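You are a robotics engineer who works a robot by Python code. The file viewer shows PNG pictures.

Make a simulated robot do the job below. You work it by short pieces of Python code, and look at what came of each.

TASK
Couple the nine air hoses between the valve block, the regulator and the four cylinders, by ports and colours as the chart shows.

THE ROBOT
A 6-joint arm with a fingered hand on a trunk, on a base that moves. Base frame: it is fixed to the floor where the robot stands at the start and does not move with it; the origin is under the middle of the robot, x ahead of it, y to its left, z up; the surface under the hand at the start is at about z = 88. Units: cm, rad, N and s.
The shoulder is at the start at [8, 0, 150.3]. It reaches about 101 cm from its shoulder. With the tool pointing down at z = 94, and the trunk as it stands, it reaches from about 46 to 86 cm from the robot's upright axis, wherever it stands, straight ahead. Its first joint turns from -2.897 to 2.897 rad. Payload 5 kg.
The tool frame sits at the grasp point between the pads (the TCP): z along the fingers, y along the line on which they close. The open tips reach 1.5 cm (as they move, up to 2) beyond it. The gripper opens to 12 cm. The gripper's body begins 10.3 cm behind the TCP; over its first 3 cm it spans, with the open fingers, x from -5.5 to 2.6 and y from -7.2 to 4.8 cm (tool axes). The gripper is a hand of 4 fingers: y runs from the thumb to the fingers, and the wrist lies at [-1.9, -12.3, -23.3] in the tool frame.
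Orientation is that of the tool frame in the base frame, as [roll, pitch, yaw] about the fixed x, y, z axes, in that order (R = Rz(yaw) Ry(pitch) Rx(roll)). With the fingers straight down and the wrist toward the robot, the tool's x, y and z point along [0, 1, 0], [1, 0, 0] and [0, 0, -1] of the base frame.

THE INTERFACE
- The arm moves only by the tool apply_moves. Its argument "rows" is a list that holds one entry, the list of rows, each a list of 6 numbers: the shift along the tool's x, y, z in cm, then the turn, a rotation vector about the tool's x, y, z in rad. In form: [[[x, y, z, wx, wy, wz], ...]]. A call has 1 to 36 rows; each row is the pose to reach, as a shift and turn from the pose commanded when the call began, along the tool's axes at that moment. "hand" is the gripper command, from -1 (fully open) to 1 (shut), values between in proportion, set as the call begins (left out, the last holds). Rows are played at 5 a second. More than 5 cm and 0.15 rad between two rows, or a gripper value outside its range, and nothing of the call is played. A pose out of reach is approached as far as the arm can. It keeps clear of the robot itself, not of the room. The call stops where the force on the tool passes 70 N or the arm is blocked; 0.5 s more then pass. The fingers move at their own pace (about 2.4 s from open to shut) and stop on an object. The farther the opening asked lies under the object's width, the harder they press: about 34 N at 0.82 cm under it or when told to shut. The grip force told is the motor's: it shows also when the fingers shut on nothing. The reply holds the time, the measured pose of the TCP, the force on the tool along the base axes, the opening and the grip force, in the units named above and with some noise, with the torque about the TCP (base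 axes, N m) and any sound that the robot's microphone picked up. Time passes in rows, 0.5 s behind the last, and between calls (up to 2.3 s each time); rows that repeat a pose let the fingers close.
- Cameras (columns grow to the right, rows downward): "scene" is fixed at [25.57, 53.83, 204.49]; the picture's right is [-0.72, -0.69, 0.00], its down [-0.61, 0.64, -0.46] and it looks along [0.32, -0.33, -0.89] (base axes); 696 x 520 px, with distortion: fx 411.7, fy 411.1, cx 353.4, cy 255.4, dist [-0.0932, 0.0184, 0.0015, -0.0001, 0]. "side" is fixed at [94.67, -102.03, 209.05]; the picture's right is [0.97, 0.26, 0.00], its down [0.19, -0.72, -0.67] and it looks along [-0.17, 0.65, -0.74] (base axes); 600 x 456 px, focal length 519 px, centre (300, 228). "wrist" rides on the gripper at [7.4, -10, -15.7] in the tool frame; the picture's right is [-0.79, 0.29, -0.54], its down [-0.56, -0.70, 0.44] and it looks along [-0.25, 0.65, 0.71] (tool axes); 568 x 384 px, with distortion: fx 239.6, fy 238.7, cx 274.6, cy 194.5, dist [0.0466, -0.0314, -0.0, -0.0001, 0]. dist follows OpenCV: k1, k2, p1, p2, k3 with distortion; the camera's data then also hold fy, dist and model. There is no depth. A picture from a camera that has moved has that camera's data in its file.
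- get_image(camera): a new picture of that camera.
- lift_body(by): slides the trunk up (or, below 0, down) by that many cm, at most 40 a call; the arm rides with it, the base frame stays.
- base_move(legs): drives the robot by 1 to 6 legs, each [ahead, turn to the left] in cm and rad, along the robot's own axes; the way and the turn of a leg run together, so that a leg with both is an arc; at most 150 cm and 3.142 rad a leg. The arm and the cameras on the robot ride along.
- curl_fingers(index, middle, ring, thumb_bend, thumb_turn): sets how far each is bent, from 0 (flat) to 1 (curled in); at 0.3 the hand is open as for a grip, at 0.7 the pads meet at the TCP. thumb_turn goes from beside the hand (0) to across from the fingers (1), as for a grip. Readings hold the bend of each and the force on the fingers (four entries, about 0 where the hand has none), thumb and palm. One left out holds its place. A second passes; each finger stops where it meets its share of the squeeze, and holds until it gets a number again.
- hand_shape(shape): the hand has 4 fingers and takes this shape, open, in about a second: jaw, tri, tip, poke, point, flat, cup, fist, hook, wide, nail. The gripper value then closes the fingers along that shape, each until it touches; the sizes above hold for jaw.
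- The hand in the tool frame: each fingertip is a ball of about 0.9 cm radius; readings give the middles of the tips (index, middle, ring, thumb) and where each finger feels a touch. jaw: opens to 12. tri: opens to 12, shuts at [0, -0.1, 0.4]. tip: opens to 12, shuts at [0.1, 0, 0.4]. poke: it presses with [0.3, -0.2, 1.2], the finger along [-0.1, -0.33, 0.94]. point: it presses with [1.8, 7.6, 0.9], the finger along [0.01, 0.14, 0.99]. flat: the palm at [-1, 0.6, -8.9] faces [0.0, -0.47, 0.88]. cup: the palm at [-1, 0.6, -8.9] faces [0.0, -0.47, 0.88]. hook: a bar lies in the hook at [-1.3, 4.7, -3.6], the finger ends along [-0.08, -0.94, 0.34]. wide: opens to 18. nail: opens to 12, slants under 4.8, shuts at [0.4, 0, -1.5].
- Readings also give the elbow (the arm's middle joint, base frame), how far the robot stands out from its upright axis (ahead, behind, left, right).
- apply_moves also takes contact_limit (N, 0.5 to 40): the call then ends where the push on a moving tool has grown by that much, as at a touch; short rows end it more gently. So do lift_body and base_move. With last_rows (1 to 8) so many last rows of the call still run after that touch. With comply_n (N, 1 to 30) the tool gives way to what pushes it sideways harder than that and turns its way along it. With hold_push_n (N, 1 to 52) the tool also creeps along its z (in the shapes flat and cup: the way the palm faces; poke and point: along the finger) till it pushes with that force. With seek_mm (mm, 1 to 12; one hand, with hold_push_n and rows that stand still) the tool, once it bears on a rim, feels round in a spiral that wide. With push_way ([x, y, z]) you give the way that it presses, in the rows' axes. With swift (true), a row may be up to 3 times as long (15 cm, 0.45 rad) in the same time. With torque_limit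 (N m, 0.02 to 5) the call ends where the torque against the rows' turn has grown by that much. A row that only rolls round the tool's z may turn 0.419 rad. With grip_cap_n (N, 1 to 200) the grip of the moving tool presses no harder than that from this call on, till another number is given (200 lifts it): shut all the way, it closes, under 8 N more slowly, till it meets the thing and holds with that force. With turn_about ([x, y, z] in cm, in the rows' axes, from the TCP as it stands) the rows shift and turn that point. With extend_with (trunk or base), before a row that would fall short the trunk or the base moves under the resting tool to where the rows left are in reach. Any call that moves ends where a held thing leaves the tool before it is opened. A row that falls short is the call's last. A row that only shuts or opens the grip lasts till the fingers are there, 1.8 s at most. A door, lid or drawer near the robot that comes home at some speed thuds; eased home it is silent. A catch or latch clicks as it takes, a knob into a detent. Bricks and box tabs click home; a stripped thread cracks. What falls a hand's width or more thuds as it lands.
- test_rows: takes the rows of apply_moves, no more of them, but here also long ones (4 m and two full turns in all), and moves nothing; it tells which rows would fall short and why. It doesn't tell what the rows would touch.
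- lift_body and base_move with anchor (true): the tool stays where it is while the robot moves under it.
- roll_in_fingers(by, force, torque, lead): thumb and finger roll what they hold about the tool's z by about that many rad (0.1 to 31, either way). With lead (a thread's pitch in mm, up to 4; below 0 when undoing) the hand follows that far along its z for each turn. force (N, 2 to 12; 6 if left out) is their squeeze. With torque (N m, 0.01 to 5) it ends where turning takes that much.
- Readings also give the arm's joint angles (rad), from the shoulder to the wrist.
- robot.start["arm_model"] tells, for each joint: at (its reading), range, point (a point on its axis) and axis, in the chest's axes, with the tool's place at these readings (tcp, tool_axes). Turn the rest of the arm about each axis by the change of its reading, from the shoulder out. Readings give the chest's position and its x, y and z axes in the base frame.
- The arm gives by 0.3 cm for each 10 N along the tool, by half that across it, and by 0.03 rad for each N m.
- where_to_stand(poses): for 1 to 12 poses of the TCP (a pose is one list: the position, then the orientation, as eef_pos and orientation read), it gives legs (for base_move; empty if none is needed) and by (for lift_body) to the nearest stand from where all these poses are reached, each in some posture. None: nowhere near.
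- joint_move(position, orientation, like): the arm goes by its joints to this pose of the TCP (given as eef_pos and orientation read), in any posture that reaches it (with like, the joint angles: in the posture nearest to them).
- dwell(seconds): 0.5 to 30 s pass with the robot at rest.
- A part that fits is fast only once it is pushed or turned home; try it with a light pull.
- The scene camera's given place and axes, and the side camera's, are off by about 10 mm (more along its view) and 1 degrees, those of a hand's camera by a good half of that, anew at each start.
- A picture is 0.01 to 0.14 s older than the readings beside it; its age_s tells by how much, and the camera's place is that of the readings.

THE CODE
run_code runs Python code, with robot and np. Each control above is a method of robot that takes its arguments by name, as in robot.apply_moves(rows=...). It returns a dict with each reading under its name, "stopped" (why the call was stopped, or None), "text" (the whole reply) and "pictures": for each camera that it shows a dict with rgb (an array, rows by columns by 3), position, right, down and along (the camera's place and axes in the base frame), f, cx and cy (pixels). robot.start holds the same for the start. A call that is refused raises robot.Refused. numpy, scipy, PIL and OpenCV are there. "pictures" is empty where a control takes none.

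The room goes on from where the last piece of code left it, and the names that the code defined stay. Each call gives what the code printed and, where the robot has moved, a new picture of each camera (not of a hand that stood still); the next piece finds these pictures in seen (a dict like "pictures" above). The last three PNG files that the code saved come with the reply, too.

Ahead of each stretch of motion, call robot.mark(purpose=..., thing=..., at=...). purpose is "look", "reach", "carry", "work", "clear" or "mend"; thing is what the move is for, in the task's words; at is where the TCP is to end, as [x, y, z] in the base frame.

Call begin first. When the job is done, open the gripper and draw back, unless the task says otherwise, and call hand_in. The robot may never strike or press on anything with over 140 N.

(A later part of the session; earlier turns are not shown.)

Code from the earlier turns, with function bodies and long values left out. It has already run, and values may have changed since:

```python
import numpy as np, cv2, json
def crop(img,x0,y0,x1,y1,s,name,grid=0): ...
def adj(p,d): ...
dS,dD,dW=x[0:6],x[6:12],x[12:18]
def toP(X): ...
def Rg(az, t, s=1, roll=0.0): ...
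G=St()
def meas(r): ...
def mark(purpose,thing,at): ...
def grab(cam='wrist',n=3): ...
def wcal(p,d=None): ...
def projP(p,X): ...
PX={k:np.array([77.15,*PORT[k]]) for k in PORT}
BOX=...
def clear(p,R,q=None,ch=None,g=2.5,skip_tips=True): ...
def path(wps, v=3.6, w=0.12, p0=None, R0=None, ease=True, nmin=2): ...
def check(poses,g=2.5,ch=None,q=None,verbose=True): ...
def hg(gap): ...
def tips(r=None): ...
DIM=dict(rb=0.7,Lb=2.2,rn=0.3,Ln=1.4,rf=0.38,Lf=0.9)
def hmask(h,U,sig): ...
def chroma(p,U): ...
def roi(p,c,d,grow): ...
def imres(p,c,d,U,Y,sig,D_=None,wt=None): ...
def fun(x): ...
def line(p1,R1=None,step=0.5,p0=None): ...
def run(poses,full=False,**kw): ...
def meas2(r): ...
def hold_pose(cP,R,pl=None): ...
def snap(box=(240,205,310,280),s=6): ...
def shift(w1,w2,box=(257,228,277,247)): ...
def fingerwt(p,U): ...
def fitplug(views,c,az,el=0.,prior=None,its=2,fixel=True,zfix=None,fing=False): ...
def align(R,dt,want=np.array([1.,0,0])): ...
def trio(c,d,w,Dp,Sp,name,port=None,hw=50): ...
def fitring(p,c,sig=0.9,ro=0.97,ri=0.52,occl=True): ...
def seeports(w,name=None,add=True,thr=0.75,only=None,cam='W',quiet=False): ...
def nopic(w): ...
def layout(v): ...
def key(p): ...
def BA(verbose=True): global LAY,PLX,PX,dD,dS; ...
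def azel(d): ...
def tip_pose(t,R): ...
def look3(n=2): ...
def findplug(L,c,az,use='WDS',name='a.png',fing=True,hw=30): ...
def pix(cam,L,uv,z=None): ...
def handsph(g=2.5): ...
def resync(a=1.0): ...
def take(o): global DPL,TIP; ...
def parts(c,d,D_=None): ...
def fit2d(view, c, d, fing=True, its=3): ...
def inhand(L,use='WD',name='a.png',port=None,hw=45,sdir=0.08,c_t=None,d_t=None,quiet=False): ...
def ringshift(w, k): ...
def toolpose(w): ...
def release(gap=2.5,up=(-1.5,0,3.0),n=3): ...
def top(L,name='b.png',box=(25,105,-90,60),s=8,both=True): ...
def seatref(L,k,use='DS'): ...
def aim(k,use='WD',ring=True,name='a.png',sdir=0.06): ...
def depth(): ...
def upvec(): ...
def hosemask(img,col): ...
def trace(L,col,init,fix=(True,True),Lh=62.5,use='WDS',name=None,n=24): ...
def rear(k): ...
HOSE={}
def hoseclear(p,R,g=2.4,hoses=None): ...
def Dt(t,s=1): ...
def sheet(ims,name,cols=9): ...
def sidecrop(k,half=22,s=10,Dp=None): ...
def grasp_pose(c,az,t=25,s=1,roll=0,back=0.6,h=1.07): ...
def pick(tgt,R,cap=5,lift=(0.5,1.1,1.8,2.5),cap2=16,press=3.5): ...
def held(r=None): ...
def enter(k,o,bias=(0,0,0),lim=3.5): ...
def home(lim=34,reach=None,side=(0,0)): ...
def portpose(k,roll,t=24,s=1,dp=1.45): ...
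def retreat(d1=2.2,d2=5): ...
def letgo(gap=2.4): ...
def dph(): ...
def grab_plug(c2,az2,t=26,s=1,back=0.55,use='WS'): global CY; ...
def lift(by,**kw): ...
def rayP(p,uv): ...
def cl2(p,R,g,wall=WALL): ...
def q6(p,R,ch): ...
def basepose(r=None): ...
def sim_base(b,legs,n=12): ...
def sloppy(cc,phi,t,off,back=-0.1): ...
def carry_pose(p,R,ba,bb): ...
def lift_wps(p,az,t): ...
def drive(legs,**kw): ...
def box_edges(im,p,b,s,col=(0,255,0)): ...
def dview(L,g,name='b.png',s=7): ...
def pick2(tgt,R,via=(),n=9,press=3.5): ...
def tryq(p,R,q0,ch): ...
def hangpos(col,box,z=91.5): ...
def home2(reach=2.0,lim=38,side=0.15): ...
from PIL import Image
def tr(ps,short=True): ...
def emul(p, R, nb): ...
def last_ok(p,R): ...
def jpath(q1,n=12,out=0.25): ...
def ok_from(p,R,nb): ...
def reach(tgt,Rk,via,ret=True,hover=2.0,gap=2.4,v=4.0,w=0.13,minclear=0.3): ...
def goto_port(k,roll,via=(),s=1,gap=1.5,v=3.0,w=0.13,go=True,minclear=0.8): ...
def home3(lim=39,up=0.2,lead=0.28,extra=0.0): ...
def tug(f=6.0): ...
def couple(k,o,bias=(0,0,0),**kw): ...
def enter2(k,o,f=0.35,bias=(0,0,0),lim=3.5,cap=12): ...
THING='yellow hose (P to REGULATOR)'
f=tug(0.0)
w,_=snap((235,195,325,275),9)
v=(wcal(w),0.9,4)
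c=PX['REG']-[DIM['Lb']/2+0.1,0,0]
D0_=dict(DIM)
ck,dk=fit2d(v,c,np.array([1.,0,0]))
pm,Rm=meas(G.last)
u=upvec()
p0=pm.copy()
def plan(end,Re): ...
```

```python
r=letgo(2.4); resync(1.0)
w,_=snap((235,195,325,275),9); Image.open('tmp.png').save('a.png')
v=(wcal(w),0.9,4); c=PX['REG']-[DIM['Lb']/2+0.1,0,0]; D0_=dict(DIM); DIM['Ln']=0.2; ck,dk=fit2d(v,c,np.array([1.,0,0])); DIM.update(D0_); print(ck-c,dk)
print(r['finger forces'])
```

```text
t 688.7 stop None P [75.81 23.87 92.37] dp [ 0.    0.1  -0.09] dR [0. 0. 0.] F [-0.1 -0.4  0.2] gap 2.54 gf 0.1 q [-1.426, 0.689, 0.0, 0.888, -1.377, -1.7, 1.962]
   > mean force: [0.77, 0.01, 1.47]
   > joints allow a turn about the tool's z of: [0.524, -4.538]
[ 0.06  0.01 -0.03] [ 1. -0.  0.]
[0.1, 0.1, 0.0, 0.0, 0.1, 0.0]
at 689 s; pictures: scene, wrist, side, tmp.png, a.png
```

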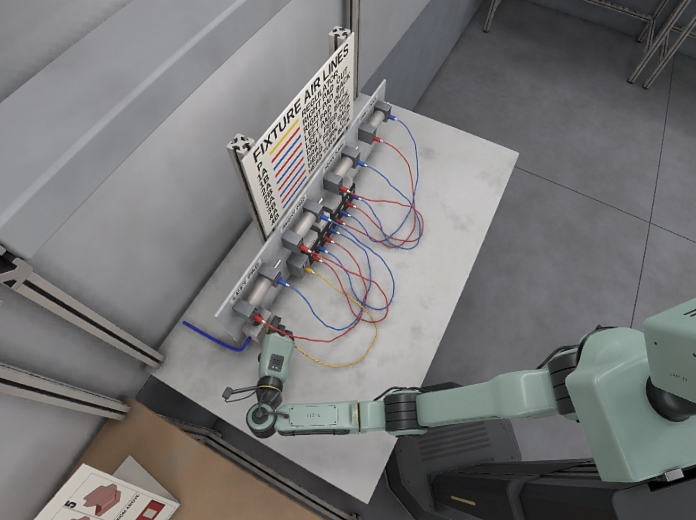

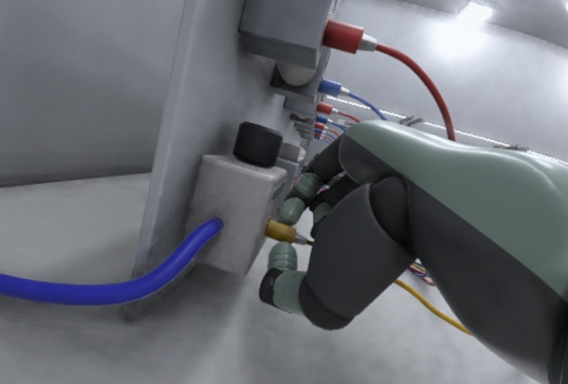

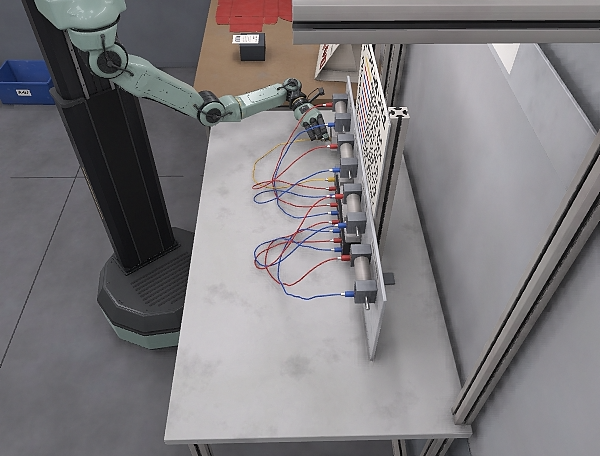

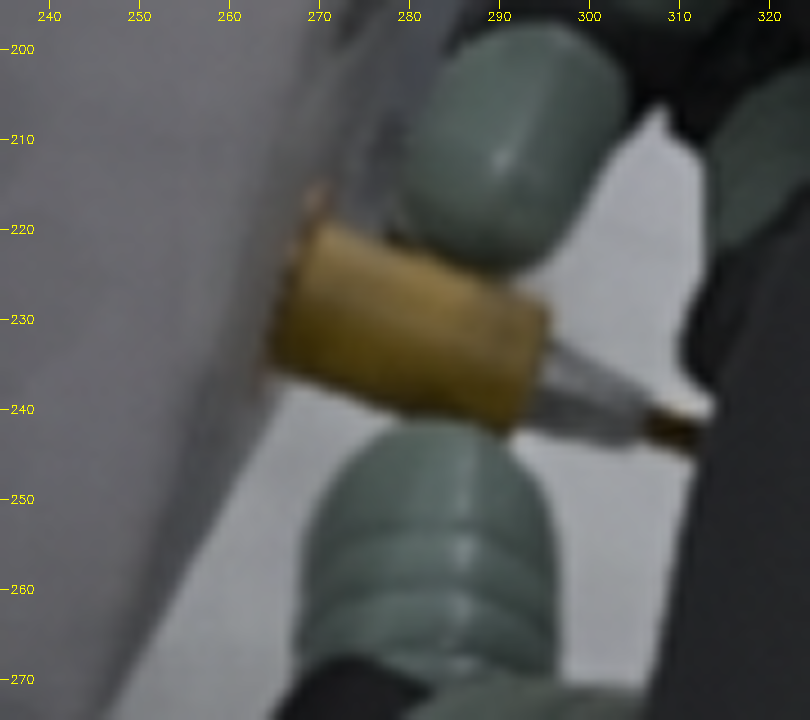

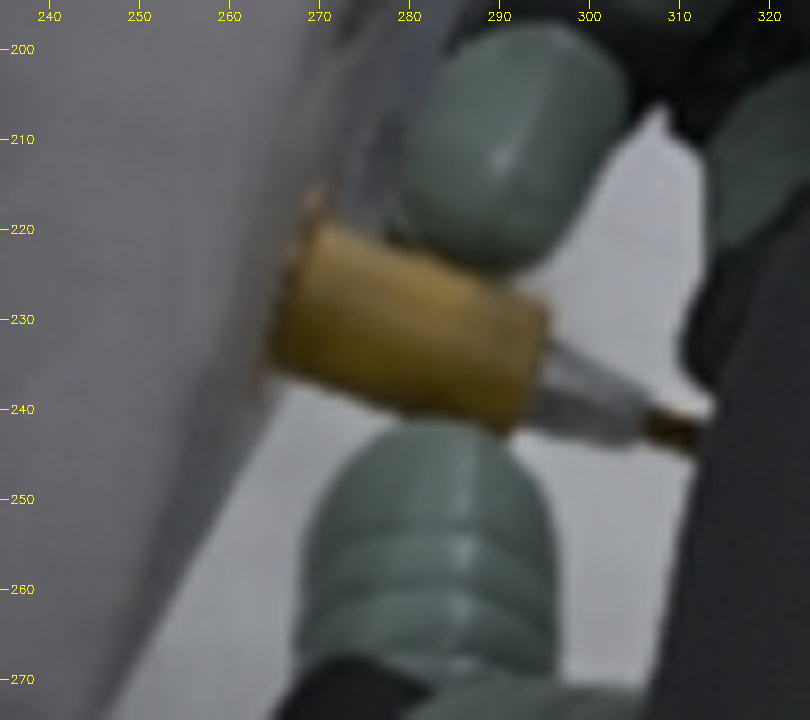

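```python
p0=G.p.copy(); u=upvec()
ps=plan((60,38,106),Rg(20,27,1,-25)); check(ps,2.4); t=tr(ps); print(t[:200])
print([hoseclear(p,R,12)[0][:3] for p,R in ps]); print([clear(p,R,g=12) for p,R in ps])
if 'every row' in t:
    mark('clear',THING,ps[-1][0])
    r=run(ps[:6],hand=hg(2.4))
    W1=grab(n=3); Image.fromarray(W1['rgb']).resize((1136,768),Image.LANCZOS).save('a.png')
    if not r['stopped']:
        r=run(ps[6:]+[ps[-1]]*3,hand=-1.0)
```

```text
rows 11 ikerr 0.02 clear (1.1, 'iDIP', 'reg', 0) maxdq 0.13 qmin [-1.76  0.49  0.89 -1.39 -1.91  1.36] qmax [-1.43  0.69  1.82 -1.33 -1.7   1.96]
every row is in reach
[(1.2, 'R3', 'edge1'), (2.4, 'R3', 'edge1'), (1.8, 'R3', 'iPIP'), (0.6, 'R3', 'iPIP'), (0.6, 'R3', 'iDIP'), (1.5, 'R3', 'iDIP'), (3.5, 'R3', 'iDIP'), (5.7, 'R3', 'iDIP'), (8.0, 'R3', 'iDIP'), (9.7, 'R3', 'iDIP'), (10.5, 'R3', 'iDIP')]
[(-0.2, 'tIP', 'table'), (0.7, 'tIP', 'table'), (1.5, 'tIP', 'table'), (2.9, 'tIP', 'table'), (4.4, 'tIP', 'table'), (6.2, 'tIP', 'table'), (8.2, 'tIP', 'table'), (10.2, 'tIP', 'table'), (12.3, 'tIP', 'table'), (13.8, 'iDIP', 'capLPo'), (14.5, 'iDIP', 'capLPo')]
t 690.4 stop None P [68.27 34.19 98.64] dp [ 0.01  0.02 -0.1 ] dR [-0.01 -0.   -0.  ] F [ 0.5 -0.1  0.1] gap 2.46 gf 0.1 q [-1.625, 0.579, 0.0, 1.33, -1.36, -1.829, 1.682]
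   > joints allow a turn about the tool's z of: [0.349, -3.142]
t 692.2 stop None P [ 60.03  38.05 106.  ] dp [ 0.03  0.05 -0.  ] dR [-0. -0. -0.] F [ 0.  -0.5 -0.2] gap 11.44 gf 0.2 q [-1.759, 0.487, 0.0, 1.812, -1.332, -1.906, 1.365]
   > mean force: [-0.2, -0.02, -0.08]
   > joints allow a turn about the tool's z of: [0.175, -2.618]
at 692 s; pictures: scene, wrist, side, a.png
```

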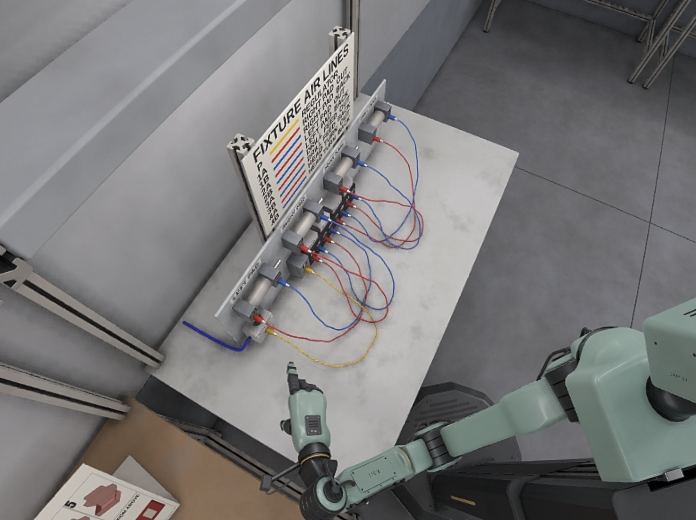

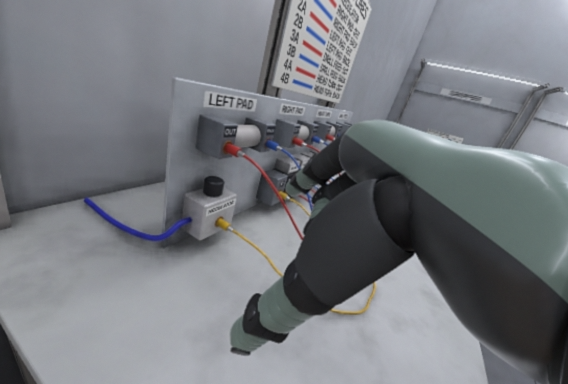

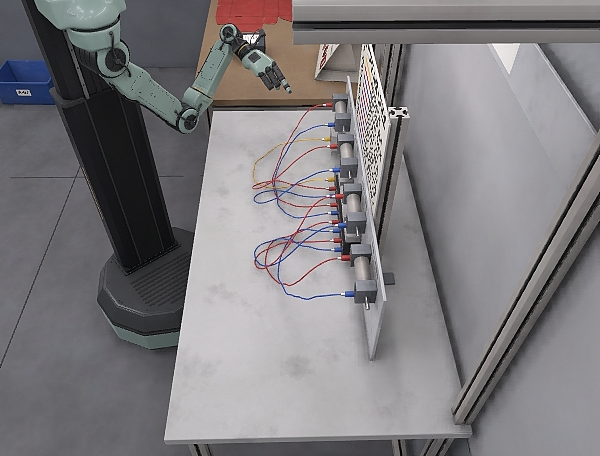

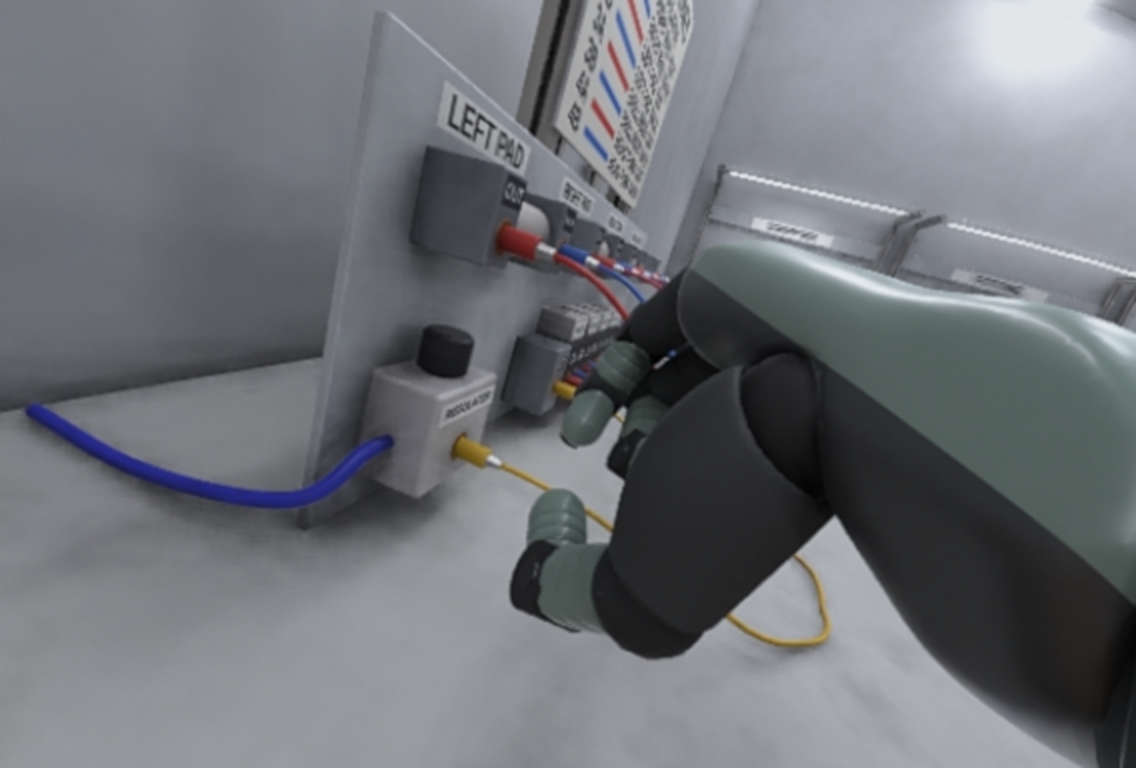

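```python
L=look3(8)
print(list(PX.keys()))
for k in PX:
    try: seatref(L,k,'DS')
    except Exception as e: print(k,e)
crop(L[1]['rgb'],240,90,390,320,5,'a.png')
crop(L[2]['rgb'],225,90,440,380,4,'b.png')
ims=[]
for k in PX:
    u=projP(adj(L[1],dD),PX[k]-[1,0,0])[0]; x,y=int(round(u[0])),int(round(u[1]))
    im=Image.fromarray(L[1]['rgb'][y-8:y+8,x-14:x+12]).resize((312,192),Image.LANCZOS)
    from PIL import ImageDraw
    d=ImageDraw.Draw(im); d.text((3,3),k,fill=(255,255,0)); ims.append(im)
S=Image.new('RGB',(312*4,192*5))
for i,im in enumerate(ims): S.paste(im,(312*(i%4),192*(i//4)))
S.save('c.png')
```

```text
['1A', '1B', '2A', '2B', '3A', '3B', '4A', '4B', 'LPo', 'LPb', 'RPo', 'RPb', 'HTo', 'HTb', 'DFo', 'DFb', 'P', 'REG']
1A D [ 0.03 -0.05 -0.05] | 1A S [ 0.36 -0.07  0.14] | 
1B D [0.14 0.04 0.06] | 1B S [0.07 0.   0.02] | 
2A D [ 0.04 -0.04 -0.04] | 2A S [0.17 0.01 0.05] | 
2B D [-0.01 -0.   -0.  ] | 2B S [ 0.1  -0.03  0.05] | 
3A D [-0.04  0.04  0.03] | 3A S [ 0.08 -0.14  0.1 ] | 
3B D [ 0.06 -0.04 -0.03] | 3B S [0.08 0.01 0.02] | 
4A D [ 0.11 -0.03 -0.01] | 4A S [0.14 0.04 0.02] | 
4B D [ 0.02 -0.04 -0.04] | 4B S [ 0.03  0.16 -0.09] | 
LPo D [-0.02  0.02  0.03] | LPo S [0.11 0.11 0.02] | 
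LPb D [ 0.01 -0.04 -0.05] | LPb S [0.05 0.03 0.01] | 
RPo D [-0.03  0.01  0.01] | RPo S [ 0.1   0.12 -0.01] | 
RPb D [ 0.07 -0.    0.01] | RPb S [0.1  0.   0.03] | 
HTo D [-0.01 -0.03 -0.04] | HTo S [0.12 0.05 0.01] | 
HTb D [-0.1  -0.09 -0.1 ] | HTb S [0.06 0.02 0.  ] | 
DFo D [-0.05 -0.   -0.01] | DFo S [ 0.06  0.02 -0.  ] | 
DFb D [-0.04 -0.04 -0.04] | DFb S [ 0.09  0.04 -0.01] | 
P D [ 0.02 -0.01 -0.01] | P S [0.09 0.03 0.02] | 
REG D [-0.02 -0.04 -0.06] | REG S [ 0.08 -0.05  0.03] |
at 692 s; pictures: a.png, b.png, c.png
```

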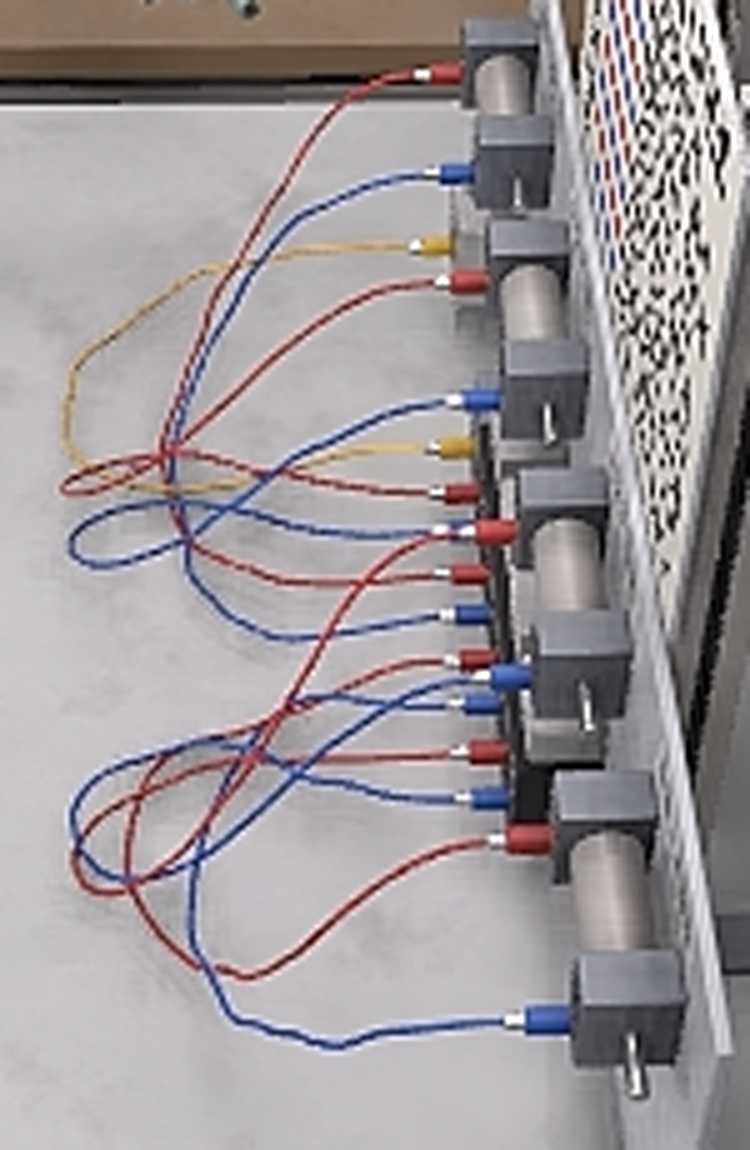

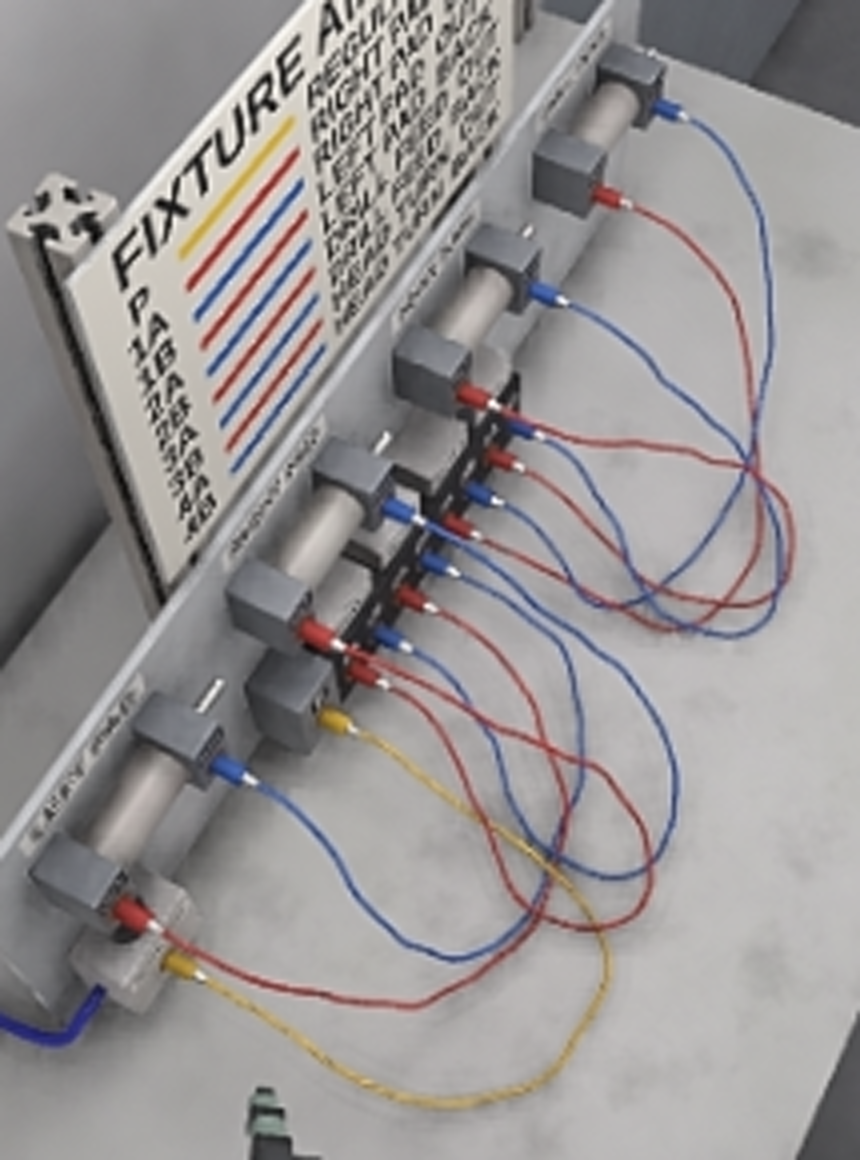

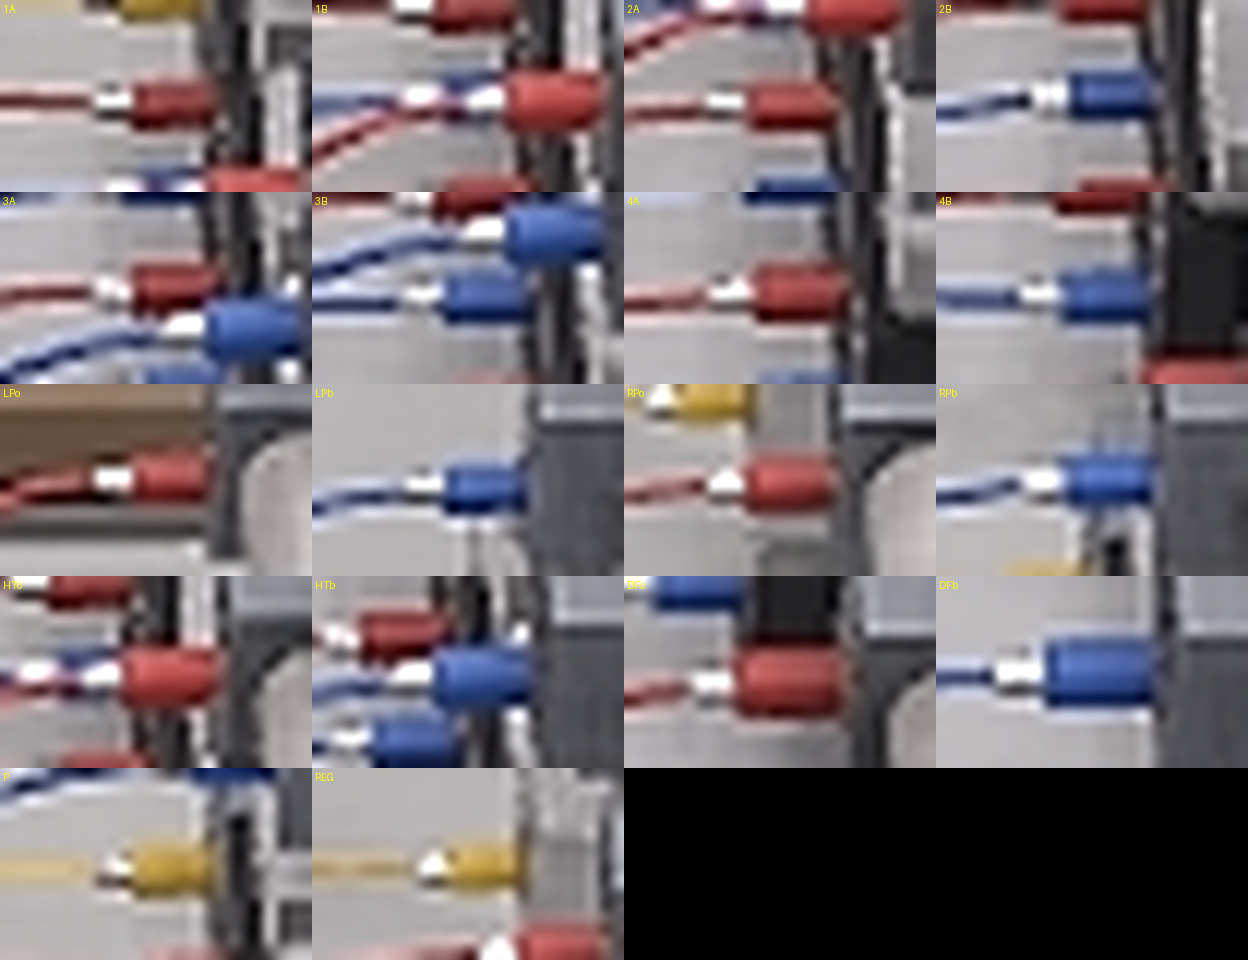

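Request:
hand_in()

```text
Handed in.
```

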